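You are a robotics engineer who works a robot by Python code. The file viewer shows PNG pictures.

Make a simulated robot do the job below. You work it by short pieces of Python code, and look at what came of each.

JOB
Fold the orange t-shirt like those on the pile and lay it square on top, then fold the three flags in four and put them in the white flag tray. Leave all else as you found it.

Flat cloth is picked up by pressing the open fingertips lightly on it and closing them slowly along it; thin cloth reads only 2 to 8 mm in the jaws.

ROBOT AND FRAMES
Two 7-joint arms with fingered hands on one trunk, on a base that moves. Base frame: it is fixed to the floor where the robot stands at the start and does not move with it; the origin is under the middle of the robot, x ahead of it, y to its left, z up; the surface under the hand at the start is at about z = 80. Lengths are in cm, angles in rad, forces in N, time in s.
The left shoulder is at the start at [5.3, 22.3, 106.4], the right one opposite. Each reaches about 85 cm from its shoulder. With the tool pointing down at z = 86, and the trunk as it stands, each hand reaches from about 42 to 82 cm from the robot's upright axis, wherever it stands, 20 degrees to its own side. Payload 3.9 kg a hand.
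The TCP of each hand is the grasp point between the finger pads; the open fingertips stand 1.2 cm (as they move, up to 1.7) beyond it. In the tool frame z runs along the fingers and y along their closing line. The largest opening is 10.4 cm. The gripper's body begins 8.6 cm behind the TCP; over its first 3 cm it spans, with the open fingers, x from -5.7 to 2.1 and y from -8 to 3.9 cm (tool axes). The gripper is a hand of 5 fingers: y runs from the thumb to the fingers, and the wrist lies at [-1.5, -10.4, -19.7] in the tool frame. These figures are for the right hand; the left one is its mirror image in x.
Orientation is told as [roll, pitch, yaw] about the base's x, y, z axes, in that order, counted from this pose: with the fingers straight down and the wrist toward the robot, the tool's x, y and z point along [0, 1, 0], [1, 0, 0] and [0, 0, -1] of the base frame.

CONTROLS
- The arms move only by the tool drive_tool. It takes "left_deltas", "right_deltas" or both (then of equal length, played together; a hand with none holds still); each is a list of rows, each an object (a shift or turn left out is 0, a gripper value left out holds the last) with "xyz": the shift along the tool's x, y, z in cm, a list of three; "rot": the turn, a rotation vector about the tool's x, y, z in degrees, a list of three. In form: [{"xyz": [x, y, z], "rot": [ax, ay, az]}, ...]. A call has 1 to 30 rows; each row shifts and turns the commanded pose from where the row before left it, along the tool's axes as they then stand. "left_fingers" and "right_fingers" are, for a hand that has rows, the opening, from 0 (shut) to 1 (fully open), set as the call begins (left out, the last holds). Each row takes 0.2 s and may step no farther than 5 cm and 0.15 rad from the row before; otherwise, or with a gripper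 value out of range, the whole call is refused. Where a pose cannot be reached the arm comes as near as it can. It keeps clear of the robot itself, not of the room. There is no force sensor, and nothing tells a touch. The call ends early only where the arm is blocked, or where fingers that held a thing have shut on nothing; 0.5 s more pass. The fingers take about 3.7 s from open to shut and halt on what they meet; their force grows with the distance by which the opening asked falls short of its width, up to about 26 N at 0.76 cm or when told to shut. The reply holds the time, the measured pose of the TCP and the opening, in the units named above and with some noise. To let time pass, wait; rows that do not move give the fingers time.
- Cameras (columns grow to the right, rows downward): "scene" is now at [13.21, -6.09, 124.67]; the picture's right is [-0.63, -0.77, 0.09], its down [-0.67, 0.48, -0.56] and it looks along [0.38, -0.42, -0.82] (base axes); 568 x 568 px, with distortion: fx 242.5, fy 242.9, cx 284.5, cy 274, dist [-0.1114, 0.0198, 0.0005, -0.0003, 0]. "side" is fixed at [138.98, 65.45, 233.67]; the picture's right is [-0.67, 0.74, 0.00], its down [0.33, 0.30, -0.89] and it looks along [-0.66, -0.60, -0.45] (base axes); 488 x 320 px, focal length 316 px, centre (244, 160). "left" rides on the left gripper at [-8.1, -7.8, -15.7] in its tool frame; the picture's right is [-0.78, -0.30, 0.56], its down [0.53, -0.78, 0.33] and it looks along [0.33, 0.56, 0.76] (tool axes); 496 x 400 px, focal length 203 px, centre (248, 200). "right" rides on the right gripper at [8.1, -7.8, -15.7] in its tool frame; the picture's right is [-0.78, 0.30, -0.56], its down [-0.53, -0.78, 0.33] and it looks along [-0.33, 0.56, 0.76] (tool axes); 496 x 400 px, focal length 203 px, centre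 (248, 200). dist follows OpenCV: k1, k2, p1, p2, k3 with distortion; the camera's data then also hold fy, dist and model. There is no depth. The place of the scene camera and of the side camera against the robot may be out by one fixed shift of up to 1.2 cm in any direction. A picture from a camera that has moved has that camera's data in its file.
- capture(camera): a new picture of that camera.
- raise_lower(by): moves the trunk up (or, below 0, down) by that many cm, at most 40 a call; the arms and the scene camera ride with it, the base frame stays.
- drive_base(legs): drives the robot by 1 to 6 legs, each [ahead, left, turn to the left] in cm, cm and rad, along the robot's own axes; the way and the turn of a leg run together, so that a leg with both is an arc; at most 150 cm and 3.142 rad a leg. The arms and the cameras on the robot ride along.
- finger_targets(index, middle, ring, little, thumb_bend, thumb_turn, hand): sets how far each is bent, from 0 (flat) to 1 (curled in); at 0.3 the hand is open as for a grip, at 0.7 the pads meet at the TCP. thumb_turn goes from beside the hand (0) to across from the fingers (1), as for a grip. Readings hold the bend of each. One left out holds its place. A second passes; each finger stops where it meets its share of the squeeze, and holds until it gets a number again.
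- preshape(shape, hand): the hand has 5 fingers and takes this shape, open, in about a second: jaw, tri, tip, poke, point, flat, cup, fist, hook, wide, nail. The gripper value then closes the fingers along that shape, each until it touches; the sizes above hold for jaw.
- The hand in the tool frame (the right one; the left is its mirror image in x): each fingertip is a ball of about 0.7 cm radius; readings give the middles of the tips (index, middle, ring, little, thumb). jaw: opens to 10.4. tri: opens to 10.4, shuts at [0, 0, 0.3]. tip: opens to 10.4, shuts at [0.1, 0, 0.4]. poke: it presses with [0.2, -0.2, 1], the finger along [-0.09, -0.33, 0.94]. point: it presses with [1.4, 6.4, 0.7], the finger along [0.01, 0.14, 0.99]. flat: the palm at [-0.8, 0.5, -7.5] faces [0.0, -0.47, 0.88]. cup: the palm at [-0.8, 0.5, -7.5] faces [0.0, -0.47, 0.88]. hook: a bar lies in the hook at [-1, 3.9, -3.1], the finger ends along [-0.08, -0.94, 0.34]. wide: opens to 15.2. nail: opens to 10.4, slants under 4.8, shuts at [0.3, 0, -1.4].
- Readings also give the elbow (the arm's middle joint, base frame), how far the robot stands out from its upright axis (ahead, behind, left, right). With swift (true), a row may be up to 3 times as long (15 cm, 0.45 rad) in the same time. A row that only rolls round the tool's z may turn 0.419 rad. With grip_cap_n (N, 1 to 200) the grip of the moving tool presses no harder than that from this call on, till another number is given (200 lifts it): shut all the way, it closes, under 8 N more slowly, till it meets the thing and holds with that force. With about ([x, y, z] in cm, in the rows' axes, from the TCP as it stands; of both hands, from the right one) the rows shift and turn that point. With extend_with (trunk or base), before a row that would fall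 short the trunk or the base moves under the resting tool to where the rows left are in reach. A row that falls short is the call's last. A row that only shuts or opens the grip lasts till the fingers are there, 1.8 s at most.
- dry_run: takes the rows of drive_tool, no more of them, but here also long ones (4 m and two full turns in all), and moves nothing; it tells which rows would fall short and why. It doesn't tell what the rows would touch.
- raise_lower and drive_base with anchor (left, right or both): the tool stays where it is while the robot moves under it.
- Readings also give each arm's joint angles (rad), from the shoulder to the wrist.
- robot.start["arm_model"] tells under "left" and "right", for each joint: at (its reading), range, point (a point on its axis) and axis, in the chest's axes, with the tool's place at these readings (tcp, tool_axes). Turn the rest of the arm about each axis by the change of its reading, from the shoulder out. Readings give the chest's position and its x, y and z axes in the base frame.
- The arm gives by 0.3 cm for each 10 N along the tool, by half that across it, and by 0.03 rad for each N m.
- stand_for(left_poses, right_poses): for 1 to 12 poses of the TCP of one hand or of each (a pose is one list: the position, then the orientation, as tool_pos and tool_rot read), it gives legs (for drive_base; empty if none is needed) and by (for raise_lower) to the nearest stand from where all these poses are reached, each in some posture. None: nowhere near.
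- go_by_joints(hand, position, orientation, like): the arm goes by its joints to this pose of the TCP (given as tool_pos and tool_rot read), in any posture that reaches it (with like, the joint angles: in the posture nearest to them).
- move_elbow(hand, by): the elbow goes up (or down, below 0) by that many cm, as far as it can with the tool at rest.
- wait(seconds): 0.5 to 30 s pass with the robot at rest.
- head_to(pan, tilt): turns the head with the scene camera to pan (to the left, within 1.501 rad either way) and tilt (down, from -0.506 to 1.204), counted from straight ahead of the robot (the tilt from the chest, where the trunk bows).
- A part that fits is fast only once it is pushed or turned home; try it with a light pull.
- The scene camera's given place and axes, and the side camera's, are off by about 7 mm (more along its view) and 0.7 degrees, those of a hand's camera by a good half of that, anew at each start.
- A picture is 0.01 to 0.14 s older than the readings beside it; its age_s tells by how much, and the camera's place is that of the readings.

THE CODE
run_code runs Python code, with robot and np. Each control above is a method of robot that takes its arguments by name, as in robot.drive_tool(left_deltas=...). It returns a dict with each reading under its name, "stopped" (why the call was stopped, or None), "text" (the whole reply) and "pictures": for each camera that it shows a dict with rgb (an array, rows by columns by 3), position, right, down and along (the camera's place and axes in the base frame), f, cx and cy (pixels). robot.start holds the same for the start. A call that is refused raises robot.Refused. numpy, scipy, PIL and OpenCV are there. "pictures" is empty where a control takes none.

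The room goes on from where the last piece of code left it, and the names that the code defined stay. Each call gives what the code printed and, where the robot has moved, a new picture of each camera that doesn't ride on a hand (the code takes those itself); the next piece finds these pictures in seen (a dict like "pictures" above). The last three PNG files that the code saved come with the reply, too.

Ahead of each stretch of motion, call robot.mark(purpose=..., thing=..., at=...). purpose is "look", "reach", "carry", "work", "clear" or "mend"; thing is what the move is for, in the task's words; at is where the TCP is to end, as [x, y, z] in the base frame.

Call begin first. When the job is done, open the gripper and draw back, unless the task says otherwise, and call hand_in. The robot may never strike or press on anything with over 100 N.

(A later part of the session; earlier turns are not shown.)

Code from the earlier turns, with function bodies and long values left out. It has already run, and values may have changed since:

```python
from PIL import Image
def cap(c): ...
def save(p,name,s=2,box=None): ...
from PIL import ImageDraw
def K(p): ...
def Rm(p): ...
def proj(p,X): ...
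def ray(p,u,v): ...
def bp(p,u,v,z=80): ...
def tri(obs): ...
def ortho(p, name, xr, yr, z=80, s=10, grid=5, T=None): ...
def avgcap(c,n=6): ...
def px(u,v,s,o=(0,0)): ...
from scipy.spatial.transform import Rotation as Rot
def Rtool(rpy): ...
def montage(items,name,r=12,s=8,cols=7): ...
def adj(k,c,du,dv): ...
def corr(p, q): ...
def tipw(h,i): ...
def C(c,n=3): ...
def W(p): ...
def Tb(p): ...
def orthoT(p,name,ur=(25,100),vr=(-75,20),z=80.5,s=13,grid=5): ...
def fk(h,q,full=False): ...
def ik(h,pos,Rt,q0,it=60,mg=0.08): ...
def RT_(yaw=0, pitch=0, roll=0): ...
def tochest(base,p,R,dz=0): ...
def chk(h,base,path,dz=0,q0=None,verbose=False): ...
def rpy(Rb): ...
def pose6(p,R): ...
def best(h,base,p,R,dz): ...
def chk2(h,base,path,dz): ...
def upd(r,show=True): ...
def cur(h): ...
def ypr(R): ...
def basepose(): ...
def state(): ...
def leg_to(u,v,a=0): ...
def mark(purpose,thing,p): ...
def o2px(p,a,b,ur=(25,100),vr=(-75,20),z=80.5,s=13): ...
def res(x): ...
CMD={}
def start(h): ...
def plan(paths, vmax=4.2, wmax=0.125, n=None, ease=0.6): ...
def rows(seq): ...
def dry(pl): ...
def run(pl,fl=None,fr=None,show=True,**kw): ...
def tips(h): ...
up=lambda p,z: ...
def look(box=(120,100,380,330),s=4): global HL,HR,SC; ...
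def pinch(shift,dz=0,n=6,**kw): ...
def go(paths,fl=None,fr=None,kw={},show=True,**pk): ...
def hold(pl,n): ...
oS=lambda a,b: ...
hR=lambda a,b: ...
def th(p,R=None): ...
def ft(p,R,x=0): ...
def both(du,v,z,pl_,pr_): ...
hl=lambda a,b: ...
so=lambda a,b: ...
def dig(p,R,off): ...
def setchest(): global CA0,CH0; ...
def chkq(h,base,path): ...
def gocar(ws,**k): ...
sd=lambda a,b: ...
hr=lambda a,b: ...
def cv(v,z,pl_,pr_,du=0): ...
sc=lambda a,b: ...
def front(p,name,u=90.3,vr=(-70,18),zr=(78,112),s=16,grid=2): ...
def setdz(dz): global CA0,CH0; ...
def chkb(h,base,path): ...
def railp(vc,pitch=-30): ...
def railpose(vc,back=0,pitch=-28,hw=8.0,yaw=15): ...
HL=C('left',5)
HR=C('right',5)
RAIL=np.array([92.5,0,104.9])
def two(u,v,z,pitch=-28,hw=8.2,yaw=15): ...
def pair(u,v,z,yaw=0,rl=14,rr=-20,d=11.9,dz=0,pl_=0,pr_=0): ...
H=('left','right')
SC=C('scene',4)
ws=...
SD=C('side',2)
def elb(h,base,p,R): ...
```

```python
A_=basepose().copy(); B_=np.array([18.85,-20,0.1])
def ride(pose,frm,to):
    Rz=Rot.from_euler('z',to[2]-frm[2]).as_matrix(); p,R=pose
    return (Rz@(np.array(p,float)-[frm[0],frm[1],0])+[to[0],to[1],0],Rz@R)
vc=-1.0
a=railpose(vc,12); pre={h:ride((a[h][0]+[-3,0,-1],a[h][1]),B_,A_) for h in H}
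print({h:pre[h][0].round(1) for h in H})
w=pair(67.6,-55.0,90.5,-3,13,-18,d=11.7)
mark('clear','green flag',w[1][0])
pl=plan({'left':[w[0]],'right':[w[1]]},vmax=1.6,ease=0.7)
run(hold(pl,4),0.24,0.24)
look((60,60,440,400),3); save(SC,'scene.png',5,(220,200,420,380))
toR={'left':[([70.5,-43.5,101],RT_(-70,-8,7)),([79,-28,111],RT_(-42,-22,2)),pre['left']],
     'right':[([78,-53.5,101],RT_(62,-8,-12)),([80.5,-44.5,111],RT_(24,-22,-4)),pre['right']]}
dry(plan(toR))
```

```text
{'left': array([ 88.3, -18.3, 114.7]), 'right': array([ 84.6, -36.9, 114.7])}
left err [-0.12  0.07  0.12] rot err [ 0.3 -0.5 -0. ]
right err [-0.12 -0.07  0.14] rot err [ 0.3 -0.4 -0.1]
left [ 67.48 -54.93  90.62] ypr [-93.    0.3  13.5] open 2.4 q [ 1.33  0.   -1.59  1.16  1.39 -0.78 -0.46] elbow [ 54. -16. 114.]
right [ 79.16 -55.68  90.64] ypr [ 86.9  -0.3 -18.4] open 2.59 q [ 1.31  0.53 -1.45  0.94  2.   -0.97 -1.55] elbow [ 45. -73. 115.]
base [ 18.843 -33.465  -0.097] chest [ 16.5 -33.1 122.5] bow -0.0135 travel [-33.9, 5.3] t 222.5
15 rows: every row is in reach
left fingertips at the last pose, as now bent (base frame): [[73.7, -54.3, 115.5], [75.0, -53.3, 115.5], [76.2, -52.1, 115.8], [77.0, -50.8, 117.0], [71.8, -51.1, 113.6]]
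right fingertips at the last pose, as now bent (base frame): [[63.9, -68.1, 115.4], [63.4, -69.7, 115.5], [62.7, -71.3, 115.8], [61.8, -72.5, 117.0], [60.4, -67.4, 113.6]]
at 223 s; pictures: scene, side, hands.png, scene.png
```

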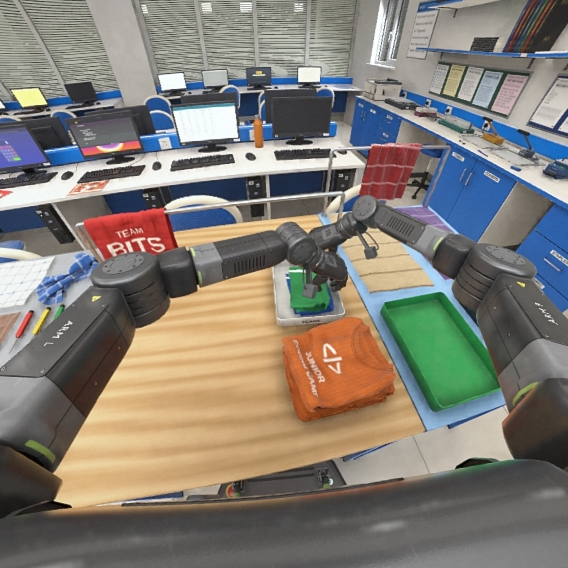

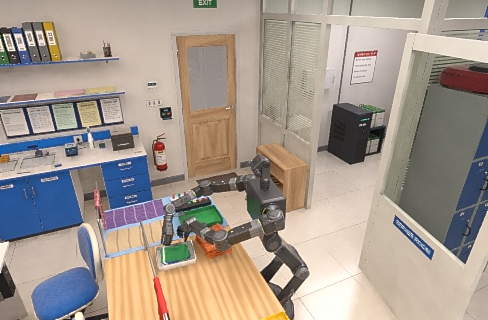

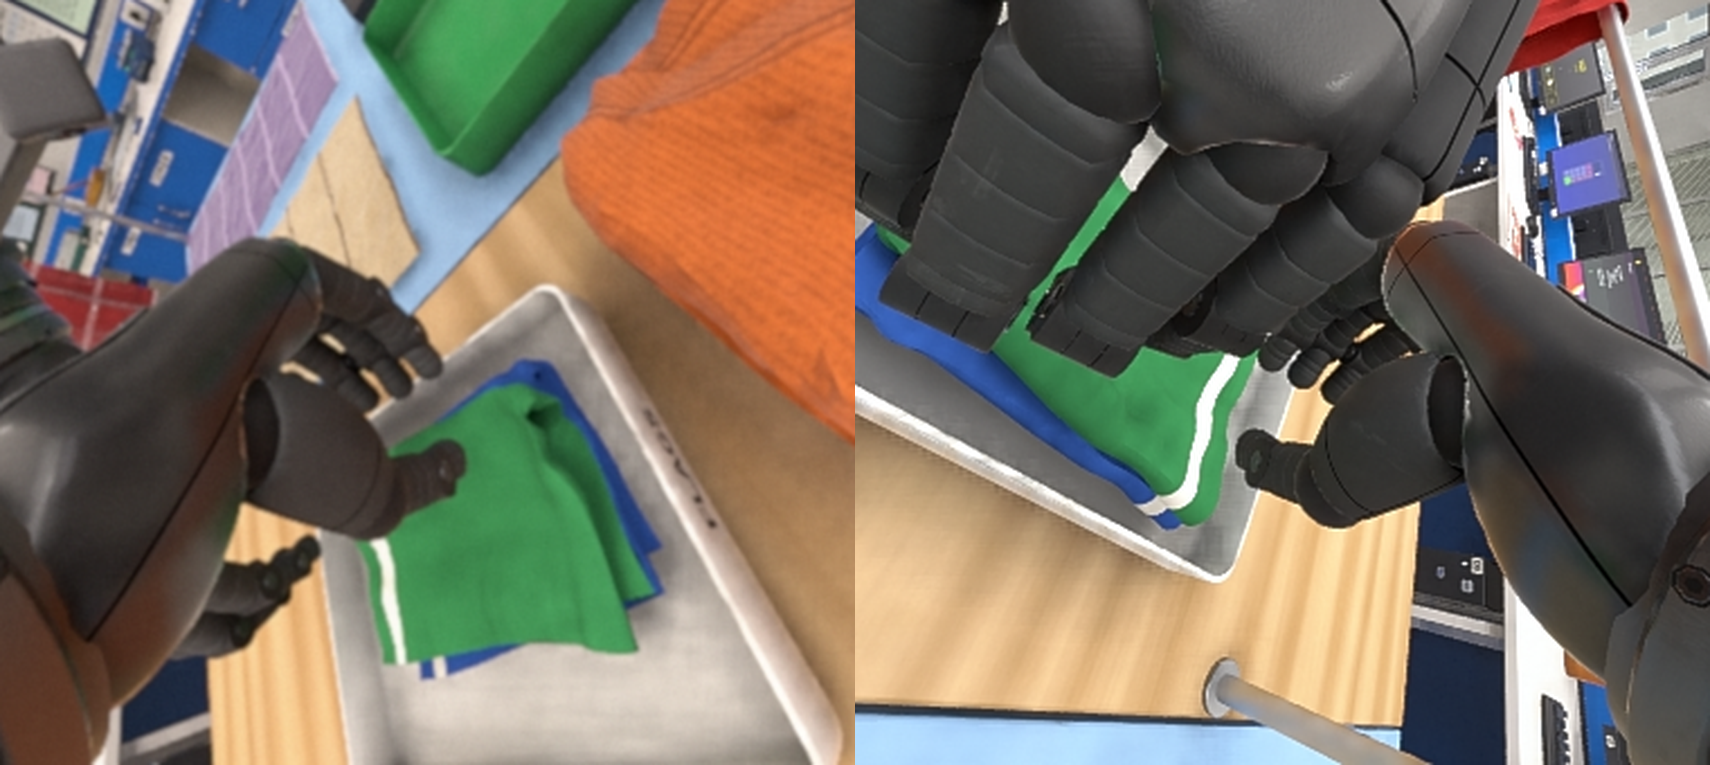

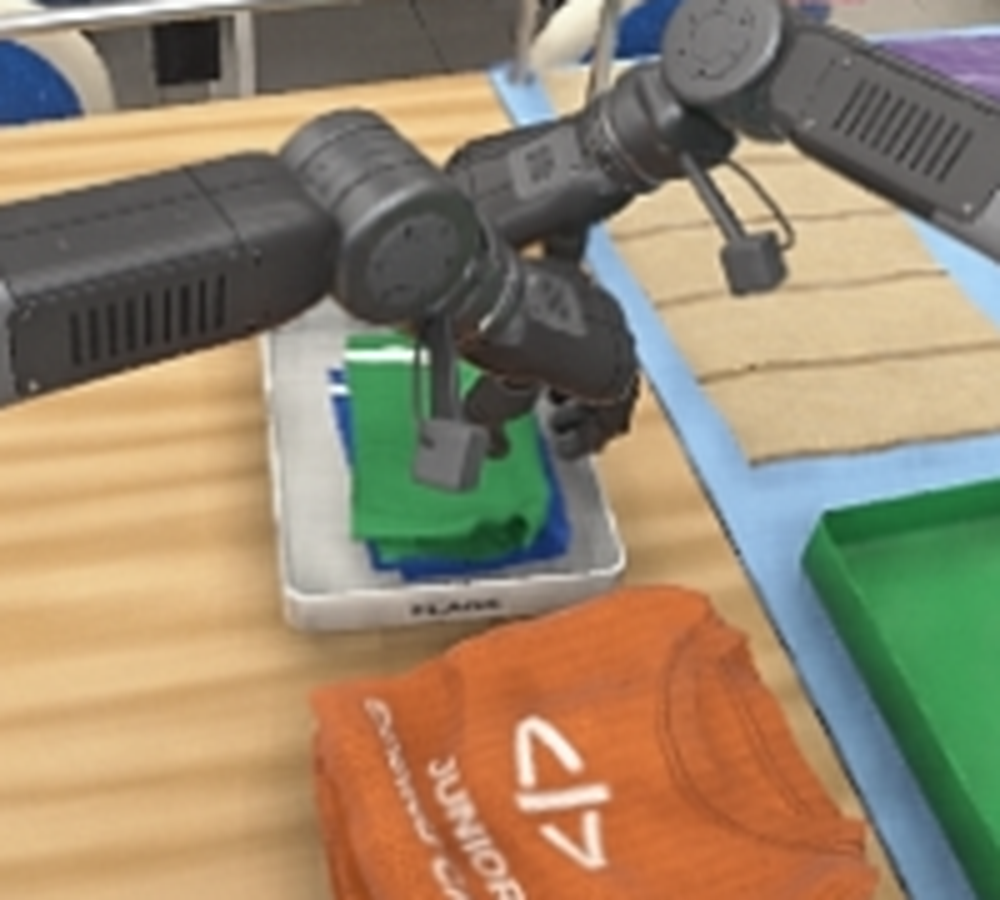

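```python
mark('reach','red flag',railpose(vc,0)['right'][0])
go(toR,0.45,0.45,kw=dict(grip_cap_n=5))
SCA=C('scene',4); orthoT(SCA,'o2.png',(55,95),(-70,-30),83,22,5)
r=upd(robot.drive_base(legs=[leg_to(*B_)])); CMD.clear(); print(r['stopped']); state()
SC=C('scene',4); front(SC,'f.png',92.5,(-30,22),(78,118),24,2)
```

```text
left err [-0.27  0.29  0.19] rot err [-0.  -0.1  0.3]
right err [-0.2   0.06  0.2 ] rot err [-0.3 -0.1 -0.1]
left [ 88.   -17.99 114.86] ypr [-26.  -28.1   0. ] open 4.59 q [ 1.5   0.83 -1.29  1.46  1.12 -0.7   0.4 ] elbow [ 48.   9. 121.]
right [ 84.37 -36.82 114.87] ypr [  3.8 -28.1  -0.4] open 4.67 q [ 1.7   0.25 -1.58  1.41  0.63 -1.07  1.27] elbow [ 49. -65. 126.]
base [ 18.843 -33.465  -0.097] chest [ 16.5 -32.8 122.5] bow -0.0136 travel [-33.9, 5.3] t 226.7
left [ 84.01   8.2  114.9 ] ypr [-15.1 -28.1   0. ] open 4.59 q [ 1.5   0.83 -1.29  1.46  1.12 -0.7   0.41] elbow [ 40.  27. 121.]
right [ 84.05 -11.05 114.85] ypr [ 14.6 -28.1   0. ] open 4.67 q [ 1.7   0.25 -1.58  1.41  0.63 -1.07  1.27] elbow [ 55. -45. 126.]
base [ 19.191 -19.773   0.085] chest [ 16.7 -19.9 122.5] bow -0.0137 travel [-33.9, 5.3] t 228.8
None
left [ 84.01   8.2  114.9 ] ypr [-15.1 -28.1   0. ] open 4.59 q [ 1.5   0.83 -1.29  1.46  1.12 -0.7   0.41] elbow [ 40.  27. 121.]
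right [ 84.05 -11.05 114.85] ypr [ 14.6 -28.1   0. ] open 4.67 q [ 1.7   0.25 -1.58  1.41  0.63 -1.07  1.27] elbow [ 55. -45. 126.]
base [ 19.191 -19.773   0.085] chest [ 16.7 -19.9 122.5] bow -0.0137 travel [-33.9, 5.3] t 228.8
at 229 s; pictures: scene, side, o2.png, f.png
```

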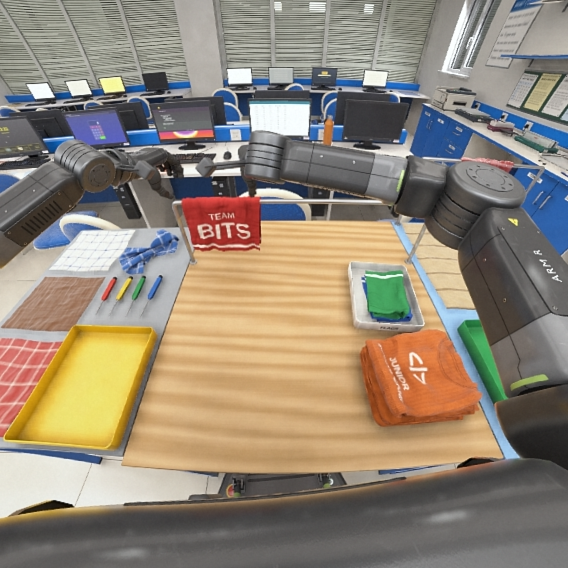

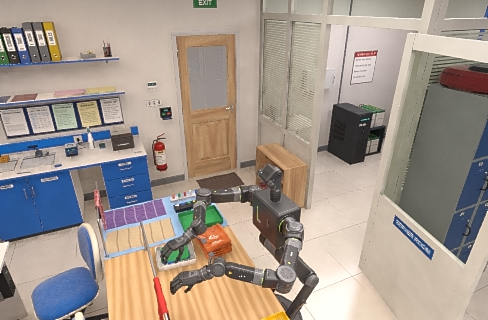

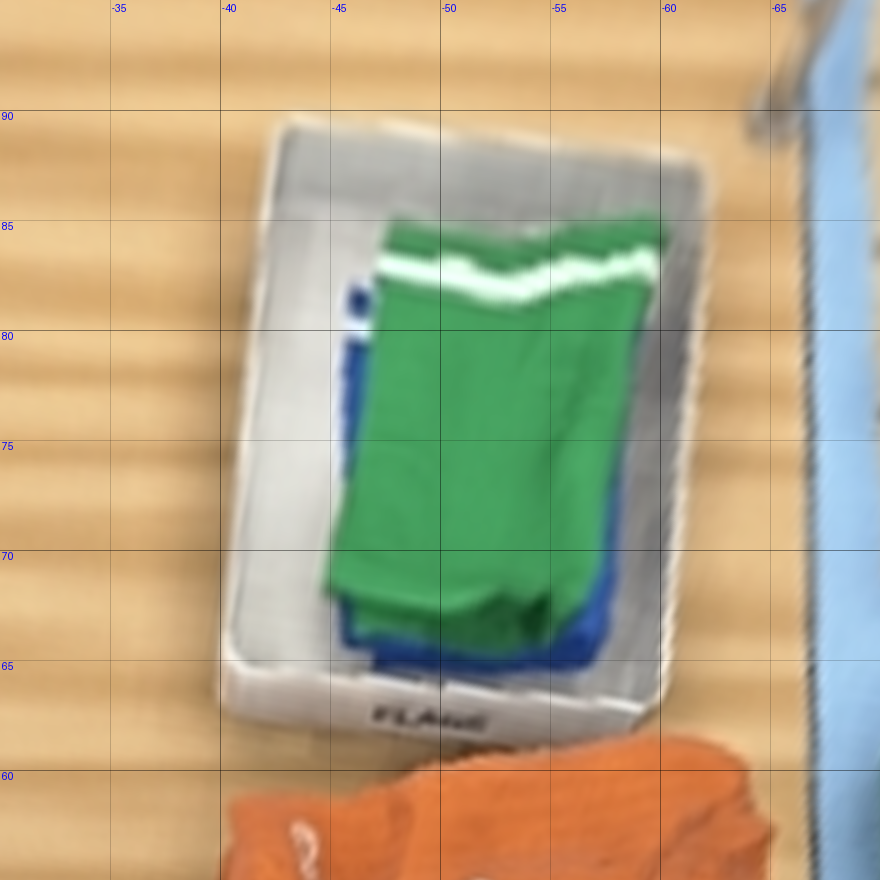

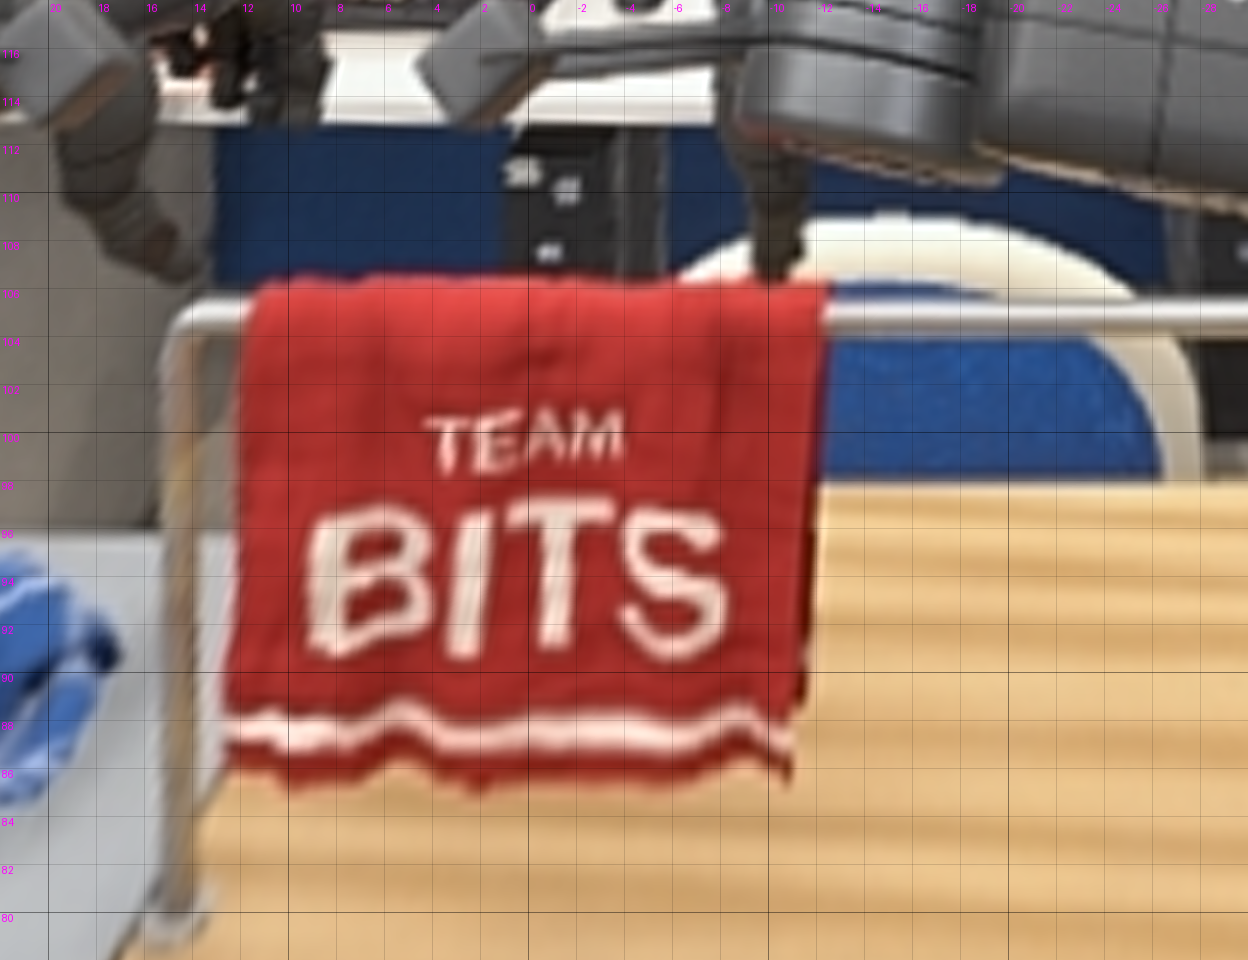

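```python
vc=-0.6
mark('reach','red flag',railpose(vc,0)['right'][0])
go({h:[railpose(vc,5.5)[h]] for h in H},vmax=2.6)
look()
ims=[]
for p in (HL,HR):
    im=Image.fromarray(p['rgb']).resize((992,800),Image.LANCZOS); d=ImageDraw.Draw(im)
    for v in np.arange(-22,18,2.):
        x,y=proj(p,W(np.array(RAIL)+[0,v,0]))*2; d.ellipse([x-2,y-2,x+2,y+2],fill=(0,255,255)); d.text((x+3,y),'%g'%v,fill=(255,255,0))
    ims.append(im.crop((100,150,900,800)))
o=Image.new('RGB',(1600,650)); o.paste(ims[0],(0,0)); o.paste(ims[1],(800,0)); o.save('hands.png')
dry(plan({h:[railpose(vc,-0.45)[h]] for h in H},vmax=1.4))
```

```text
left err [-0.   -0.09 -0.03] rot err [-0.  -0.1 -0.1]
right err [-0.03  0.09 -0.05] rot err [-0.2  0.2  0.1]
left [ 89.91   8.   109.9 ] ypr [-15.1 -28.1   0. ] open 4.59 q [ 1.44  0.66 -1.3   1.16  1.19 -0.57  0.22] elbow [ 44.  23. 119.]
right [ 89.88  -9.2  109.88] ypr [ 15.2 -27.8  -0.2] open 4.67 q [ 1.6   0.11 -1.59  1.07  0.6  -0.86  1.18] elbow [ 55. -41. 123.]
base [ 19.195 -19.782   0.085] chest [ 16.7 -19.8 122.5] bow -0.0141 travel [-33.9, 5.3] t 230.9
5 rows: every row is in reach
left fingertips at the last pose, as now bent (base frame): [[89.3, -33.4, 105.7], [90.5, -32.1, 105.8], [91.4, -30.7, 106.1], [92.0, -29.4, 107.3], [85.4, -29.4, 102.9]]
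right fingertips at the last pose, as now bent (base frame): [[83.9, -45.4, 105.8], [83.7, -47.1, 105.8], [83.3, -48.7, 106.2], [82.7, -50.1, 107.3], [78.4, -45.1, 102.9]]
at 231 s; pictures: scene, side, hands.png
```

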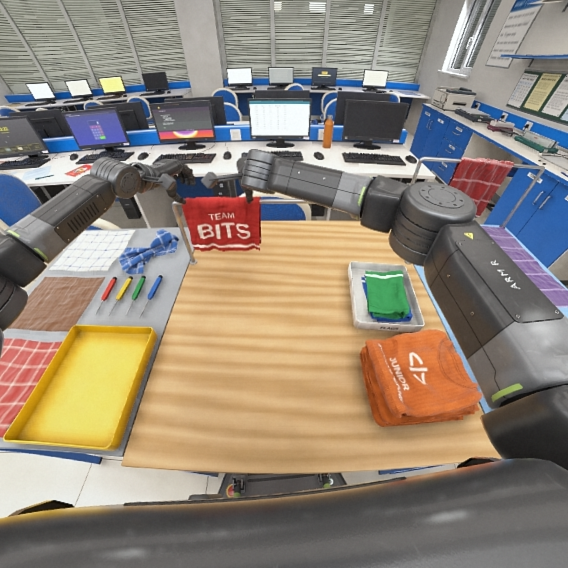

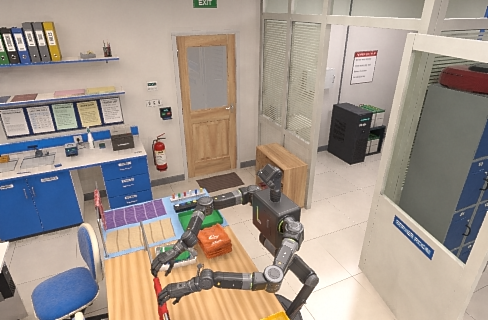

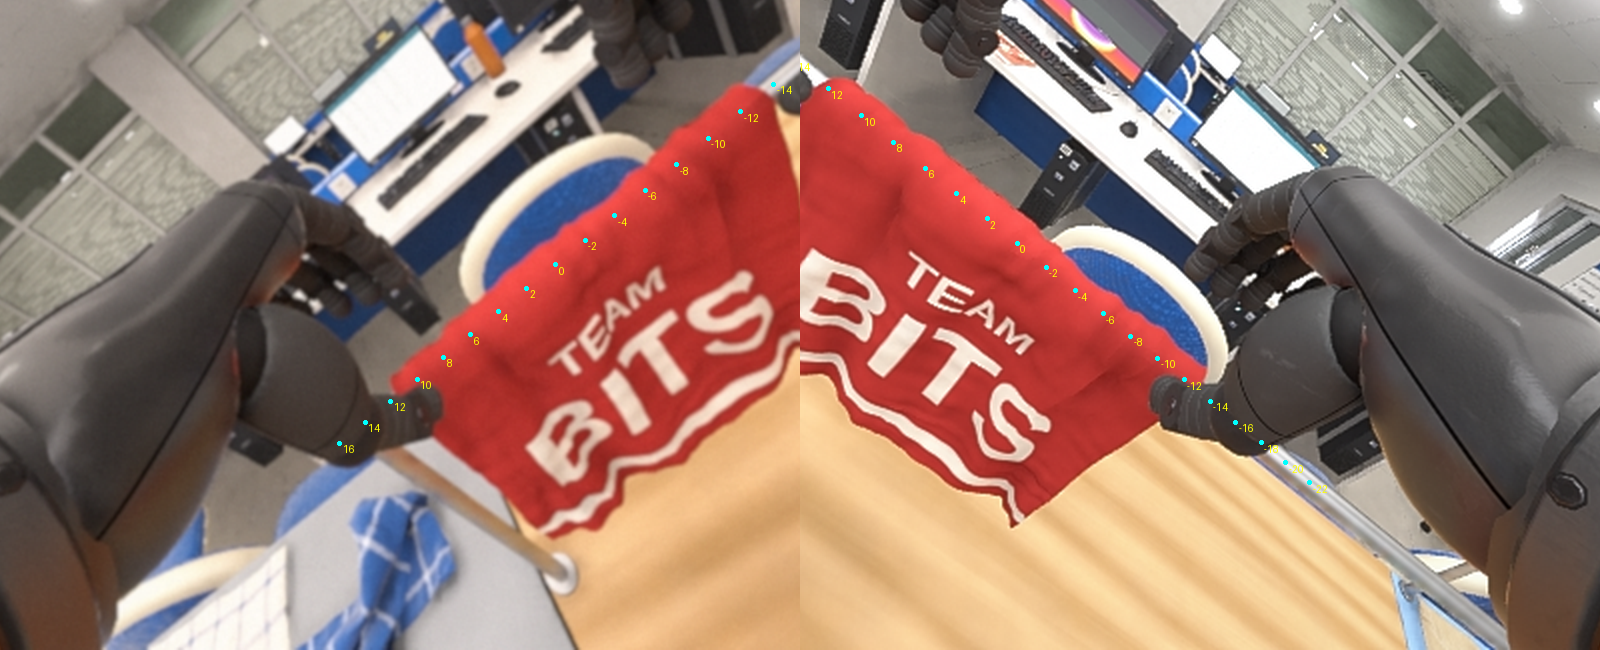

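```python
OFF=np.array([-0.1,0,0.18])
rp=lambda b:{h:(railpose(vc,b)[h][0]+OFF,railpose(vc,b)[h][1]) for h in H}
go({h:[rp(3)[h],rp(0)[h]] for h in H},vmax=1.4,show=False)
run({h:[start(h)]+[rp(-0.45)[h]]*8 for h in H},0,0,grip_cap_n=5)
mark('carry','red flag',rp(2.6)['right'][0])
run(plan({h:[rp(2.6)[h]] for h in H},n=14,ease=0))
look((120,100,380,330),4); save(SC,'scene.png',5,(120,150,320,330))
```

```text
left err [ 0.1  -0.12 -0.01] rot err [-0.1 -0.  -0.1]
right err [ 0.17 -0.    0.1 ] rot err [-0.3  0.   0.1]
left [ 92.61   7.25 104.85] ypr [-15.  -28.1  -0.1] open 0.3 q [ 1.38  0.56 -1.3   0.98  1.25 -0.47  0.1 ] elbow [ 45.  21. 117.]
right [ 92.68  -8.57 104.96] ypr [ 15.2 -27.9  -0.3] open 0.3 q [ 1.52  0.02 -1.63  0.84  0.57 -0.72  1.16] elbow [ 55. -38. 120.]
base [ 19.204 -19.778   0.085] chest [ 16.8 -19.8 122.4] bow -0.0153 travel [-33.9, 5.3] t 235.1
left err [-0.   -0.09 -0.  ] rot err [-0.  -0.1 -0. ]
right err [-0.04  0.03  0.06] rot err [ 0.  -0.1  0.1]
left [ 91.13   7.65 107.55] ypr [-15.  -28.1   0. ] open 0.16 q [ 1.42  0.62 -1.32  1.08  1.21 -0.52  0.18] elbow [ 44.  22. 118.]
right [ 91.09  -8.91 107.61] ypr [ 15.1 -28.1   0. ] open 0.11 q [ 1.56  0.08 -1.61  0.98  0.57 -0.8   1.18] elbow [ 55. -39. 122.]
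base [ 19.195 -19.782   0.085] chest [ 16.7 -19.8 122.4] bow -0.0143 travel [-33.9, 5.3] t 238.4
at 239 s; pictures: scene, side, hands.png, scene.png
```

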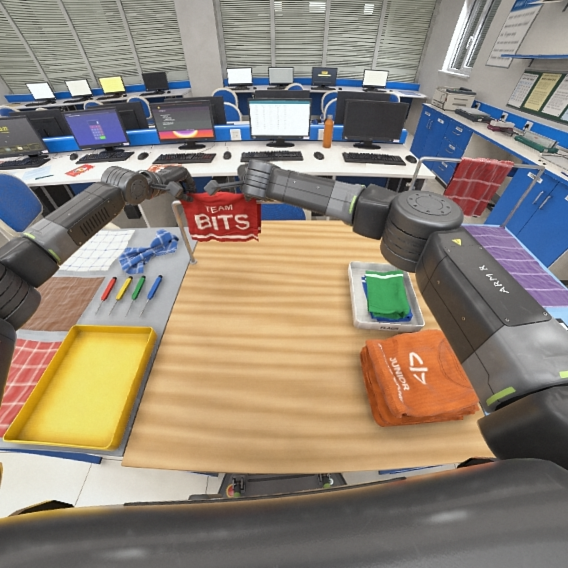

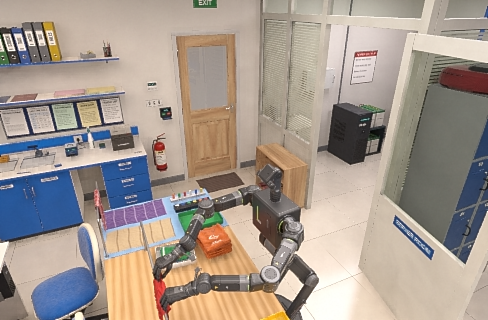

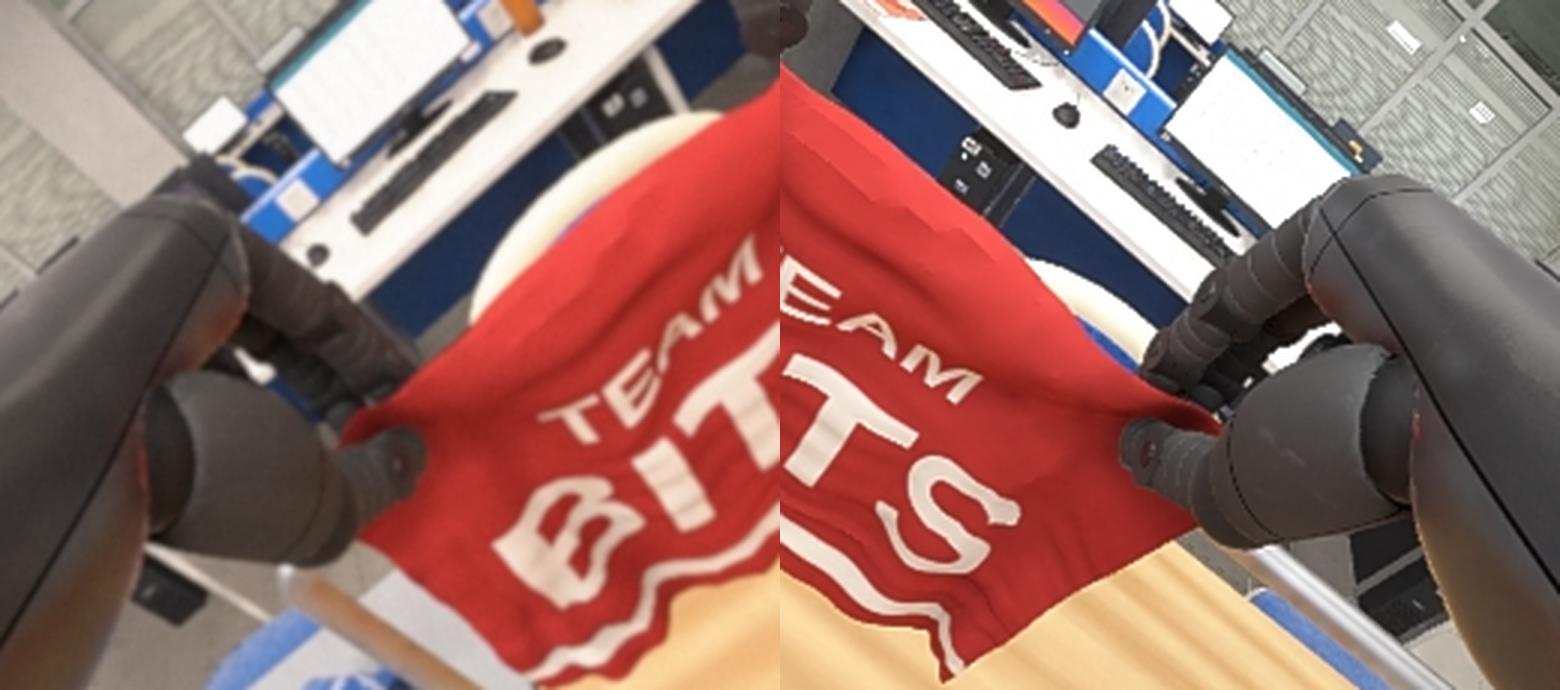

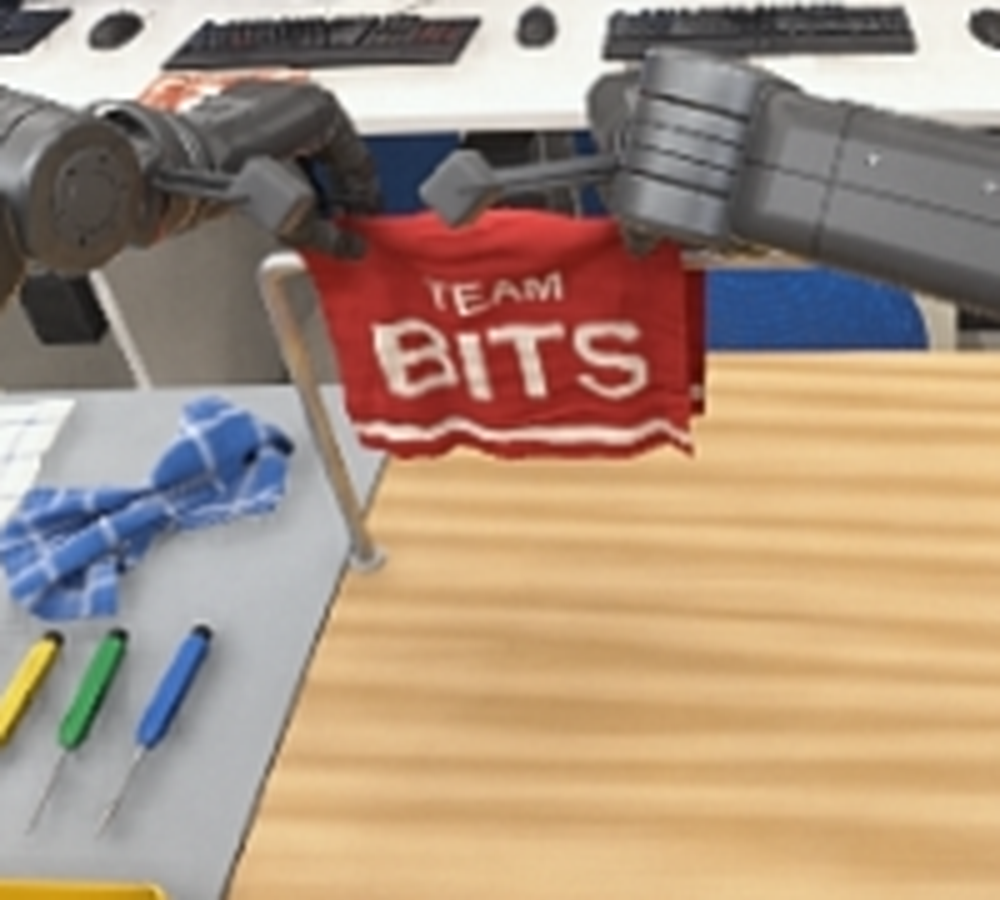

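```python
v1=-5.0
car=[two(87.5,vc,113.6),two(79,vc,116.6,-25),two(74.5,vc-1,114.1,-22),two(76,v1+1,106.6,-18),two(77.7,v1,101.6,-15)]
lay=[two(76.2,v1,98.3,-16),two(70.9,v1,94.1,-19),two(63.9,v1,88.1,-25),two(57.9,v1,83.0,-31)]
dry(plan({'left':[a for a,b in car+lay],'right':[b for a,b in car+lay]},vmax=3))
setchest(); bb=tuple(basepose())
print([elb('left',bb,[57.7,v1,81],RT_(-90)),elb('right',bb,[69.5,v1,81],RT_(90))])
mark('carry','red flag',car[-1][1][0])
gocar(car,vmax=3,ease=0.8,kw=dict(grip_cap_n=8))
look((60,60,440,400),3); save(SC,'scene.png',5,(120,180,320,360))
SD=C('side',2); save(SD,'side.png',8,(130,220,250,320))
```

```text
27 rows: every row is in reach
left fingertips at the last pose, as now bent (base frame): [[54.3, -21.7, 82.9], [55.1, -20.2, 82.9], [55.7, -18.6, 82.9], [56.5, -17.2, 84.1], [53.6, -20.5, 82.4]]
right fingertips at the last pose, as now bent (base frame): [[48.2, -35.1, 82.9], [47.8, -36.8, 82.9], [46.9, -38.4, 83.0], [46.4, -39.7, 84.1], [46.8, -35.5, 82.2]]
['0.0/1.64', '0.0/0.84']
left err [-0.05 -0.11 -0.02] rot err [-0.  -0.2  0. ]
right err [-0.06  0.08  0.08] rot err [ 0.2 -0.1 -0.1]
left [ 77.65   3.09 101.58] ypr [-15.  -15.2   0. ] open 0.19 q [ 1.36  0.83 -1.4   1.67  0.9  -0.81  0.69] elbow [ 39.  27. 118.]
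right [ 77.64 -13.12 101.68] ypr [ 14.9 -15.2   0.1] open 0.0 q [ 1.55  0.32 -1.67  1.59  0.65 -1.13  1.35] elbow [ 55. -48. 121.]
base [ 19.195 -19.782   0.085] chest [ 16.6 -19.9 122.4] bow -0.0136 travel [-33.9, 5.3] t 243.8
at 245 s; pictures: scene, side, hands.png, scene.png, side.png
```

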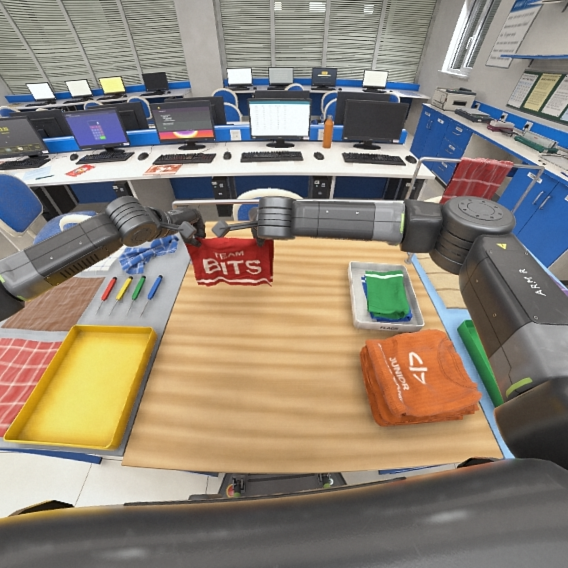

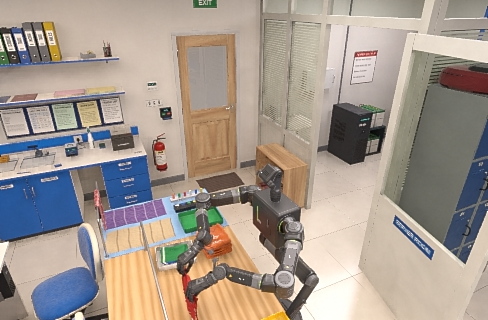

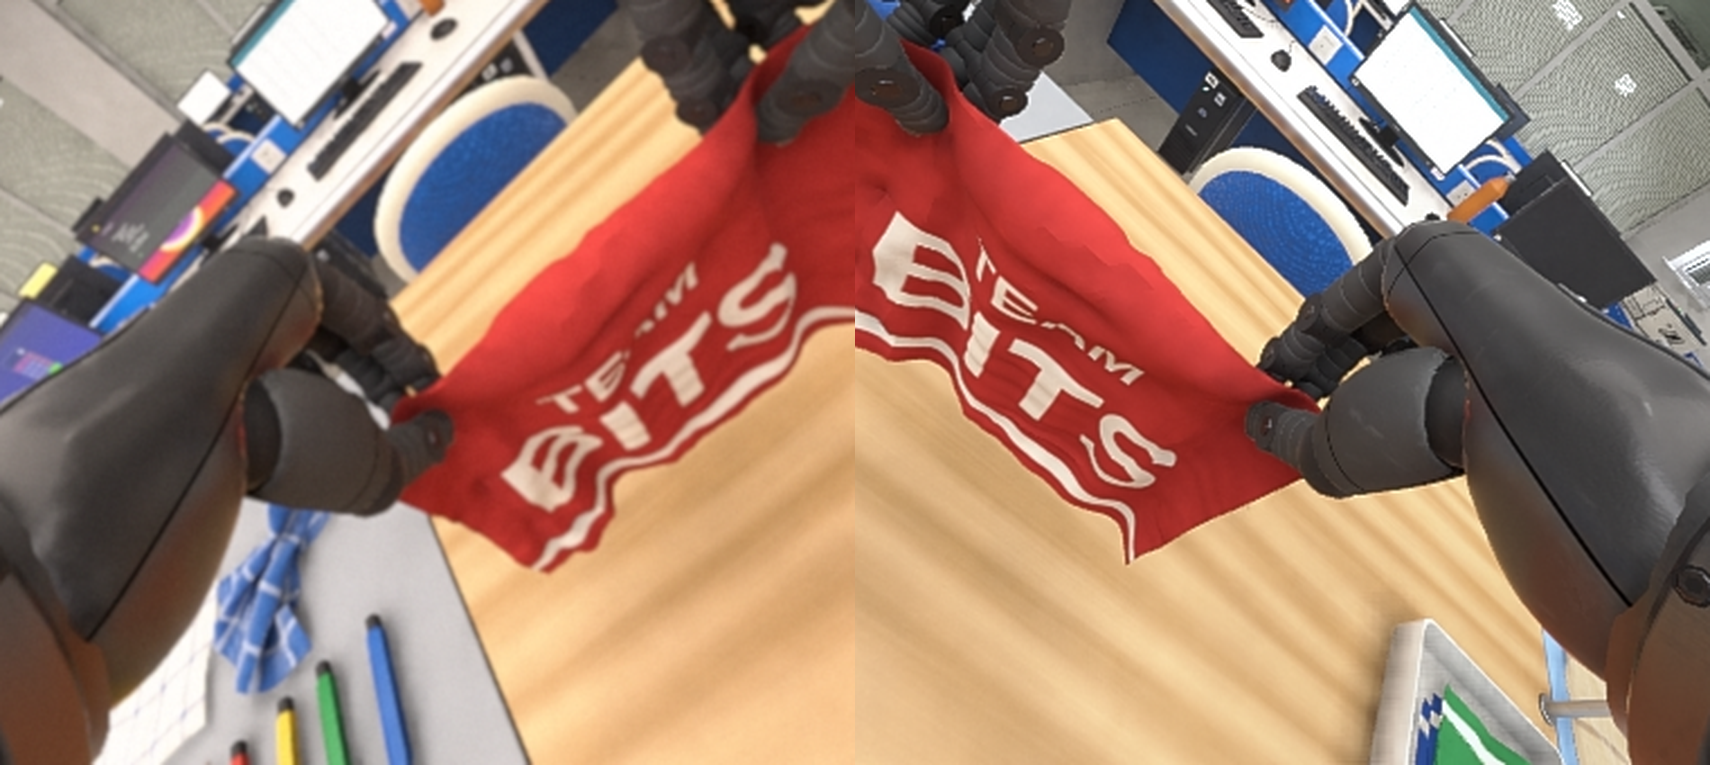

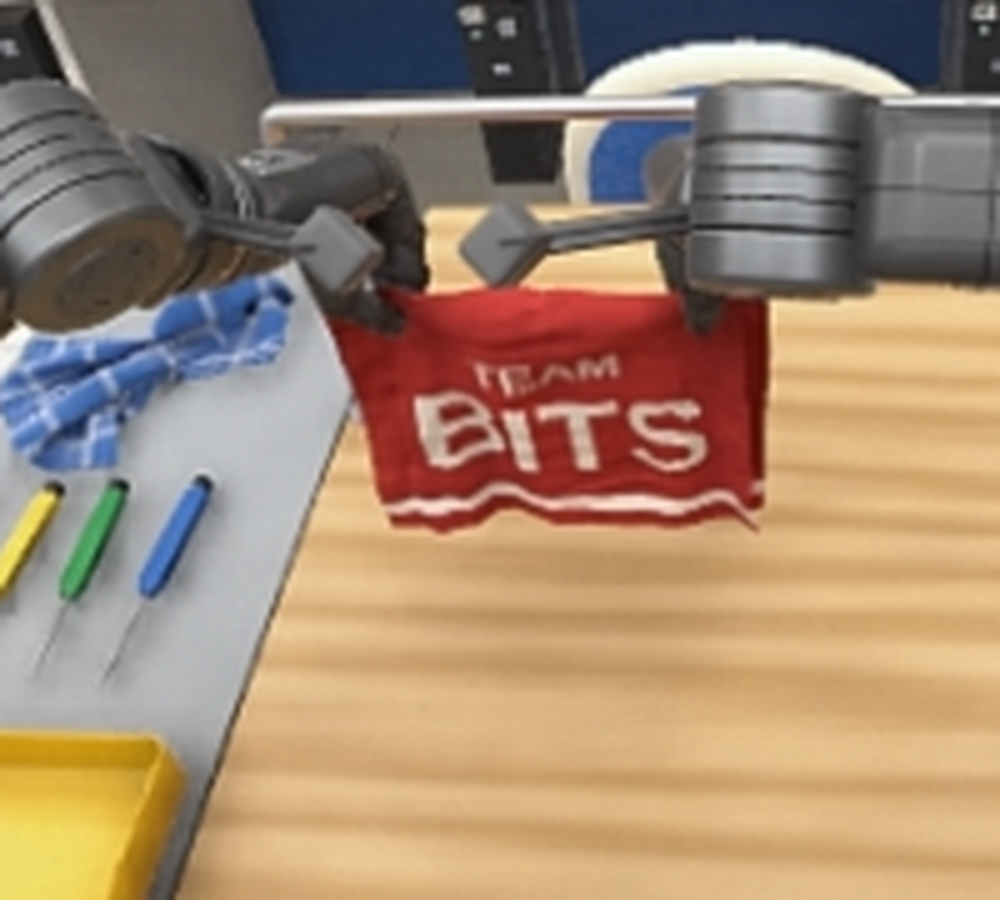

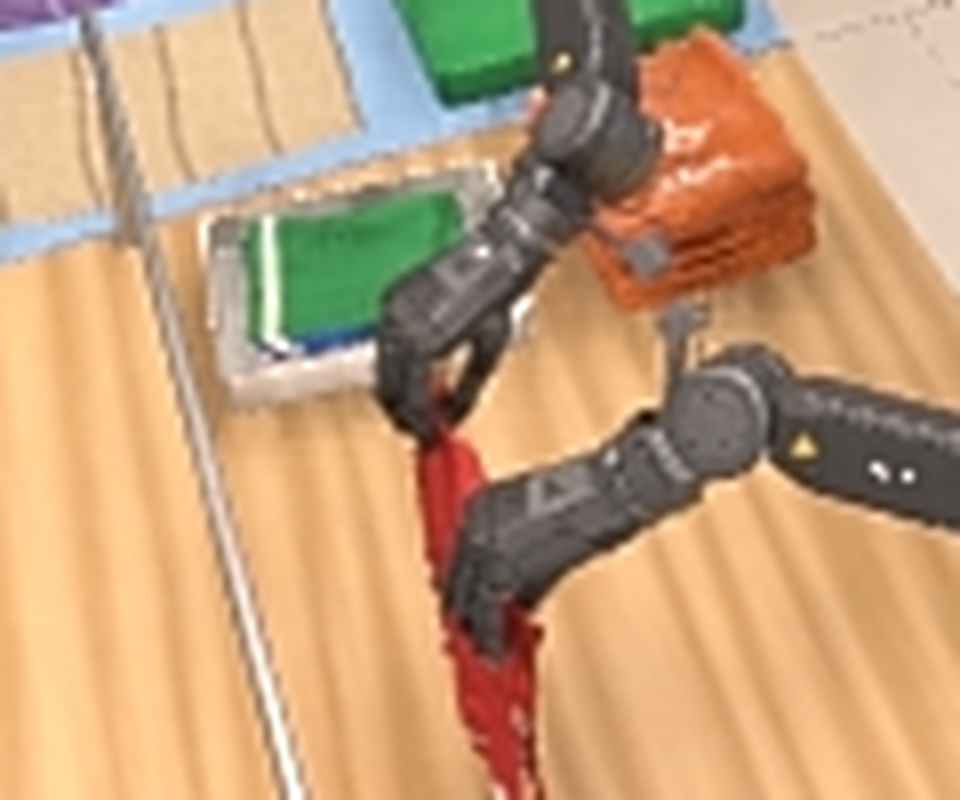

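```python
mark('work','red flag',lay[-1][1][0])
gocar(lay,vmax=2.2,ease=0.7,kw=dict(grip_cap_n=8))
look((60,60,440,400),3)
SC=C('scene',4); orthoT(SC,'o2.png',(48,82),(-24,14),80.9,26,2)
SD=C('side',2); save(SD,'side.png',8,(150,240,270,320))
```

```text
left err [ 0.01 -0.13  0.04] rot err [-0.1 -0.2  0. ]
right err [-0.02  0.05  0.03] rot err [-0.1 -0.   0. ]
left [57.91  3.07 83.04] ypr [-15.  -31.2  -0. ] open 0.19 q [ 0.35  1.08 -1.17  2.07 -0.68 -0.63  1.66] elbow [ 22.  31. 106.]
right [ 57.88 -13.15  83.03] ypr [ 15.1 -31.   -0.1] open 0.0 q [ 1.05  0.26 -2.04  1.91 -0.32 -1.59  1.92] elbow [ 50. -46. 105.]
base [ 19.195 -19.782   0.085] chest [ 16.4 -19.8 122.4] bow -0.0117 travel [-33.9, 5.3] t 249.0
at 249 s; pictures: scene, side, hands.png, o2.png, side.png
```

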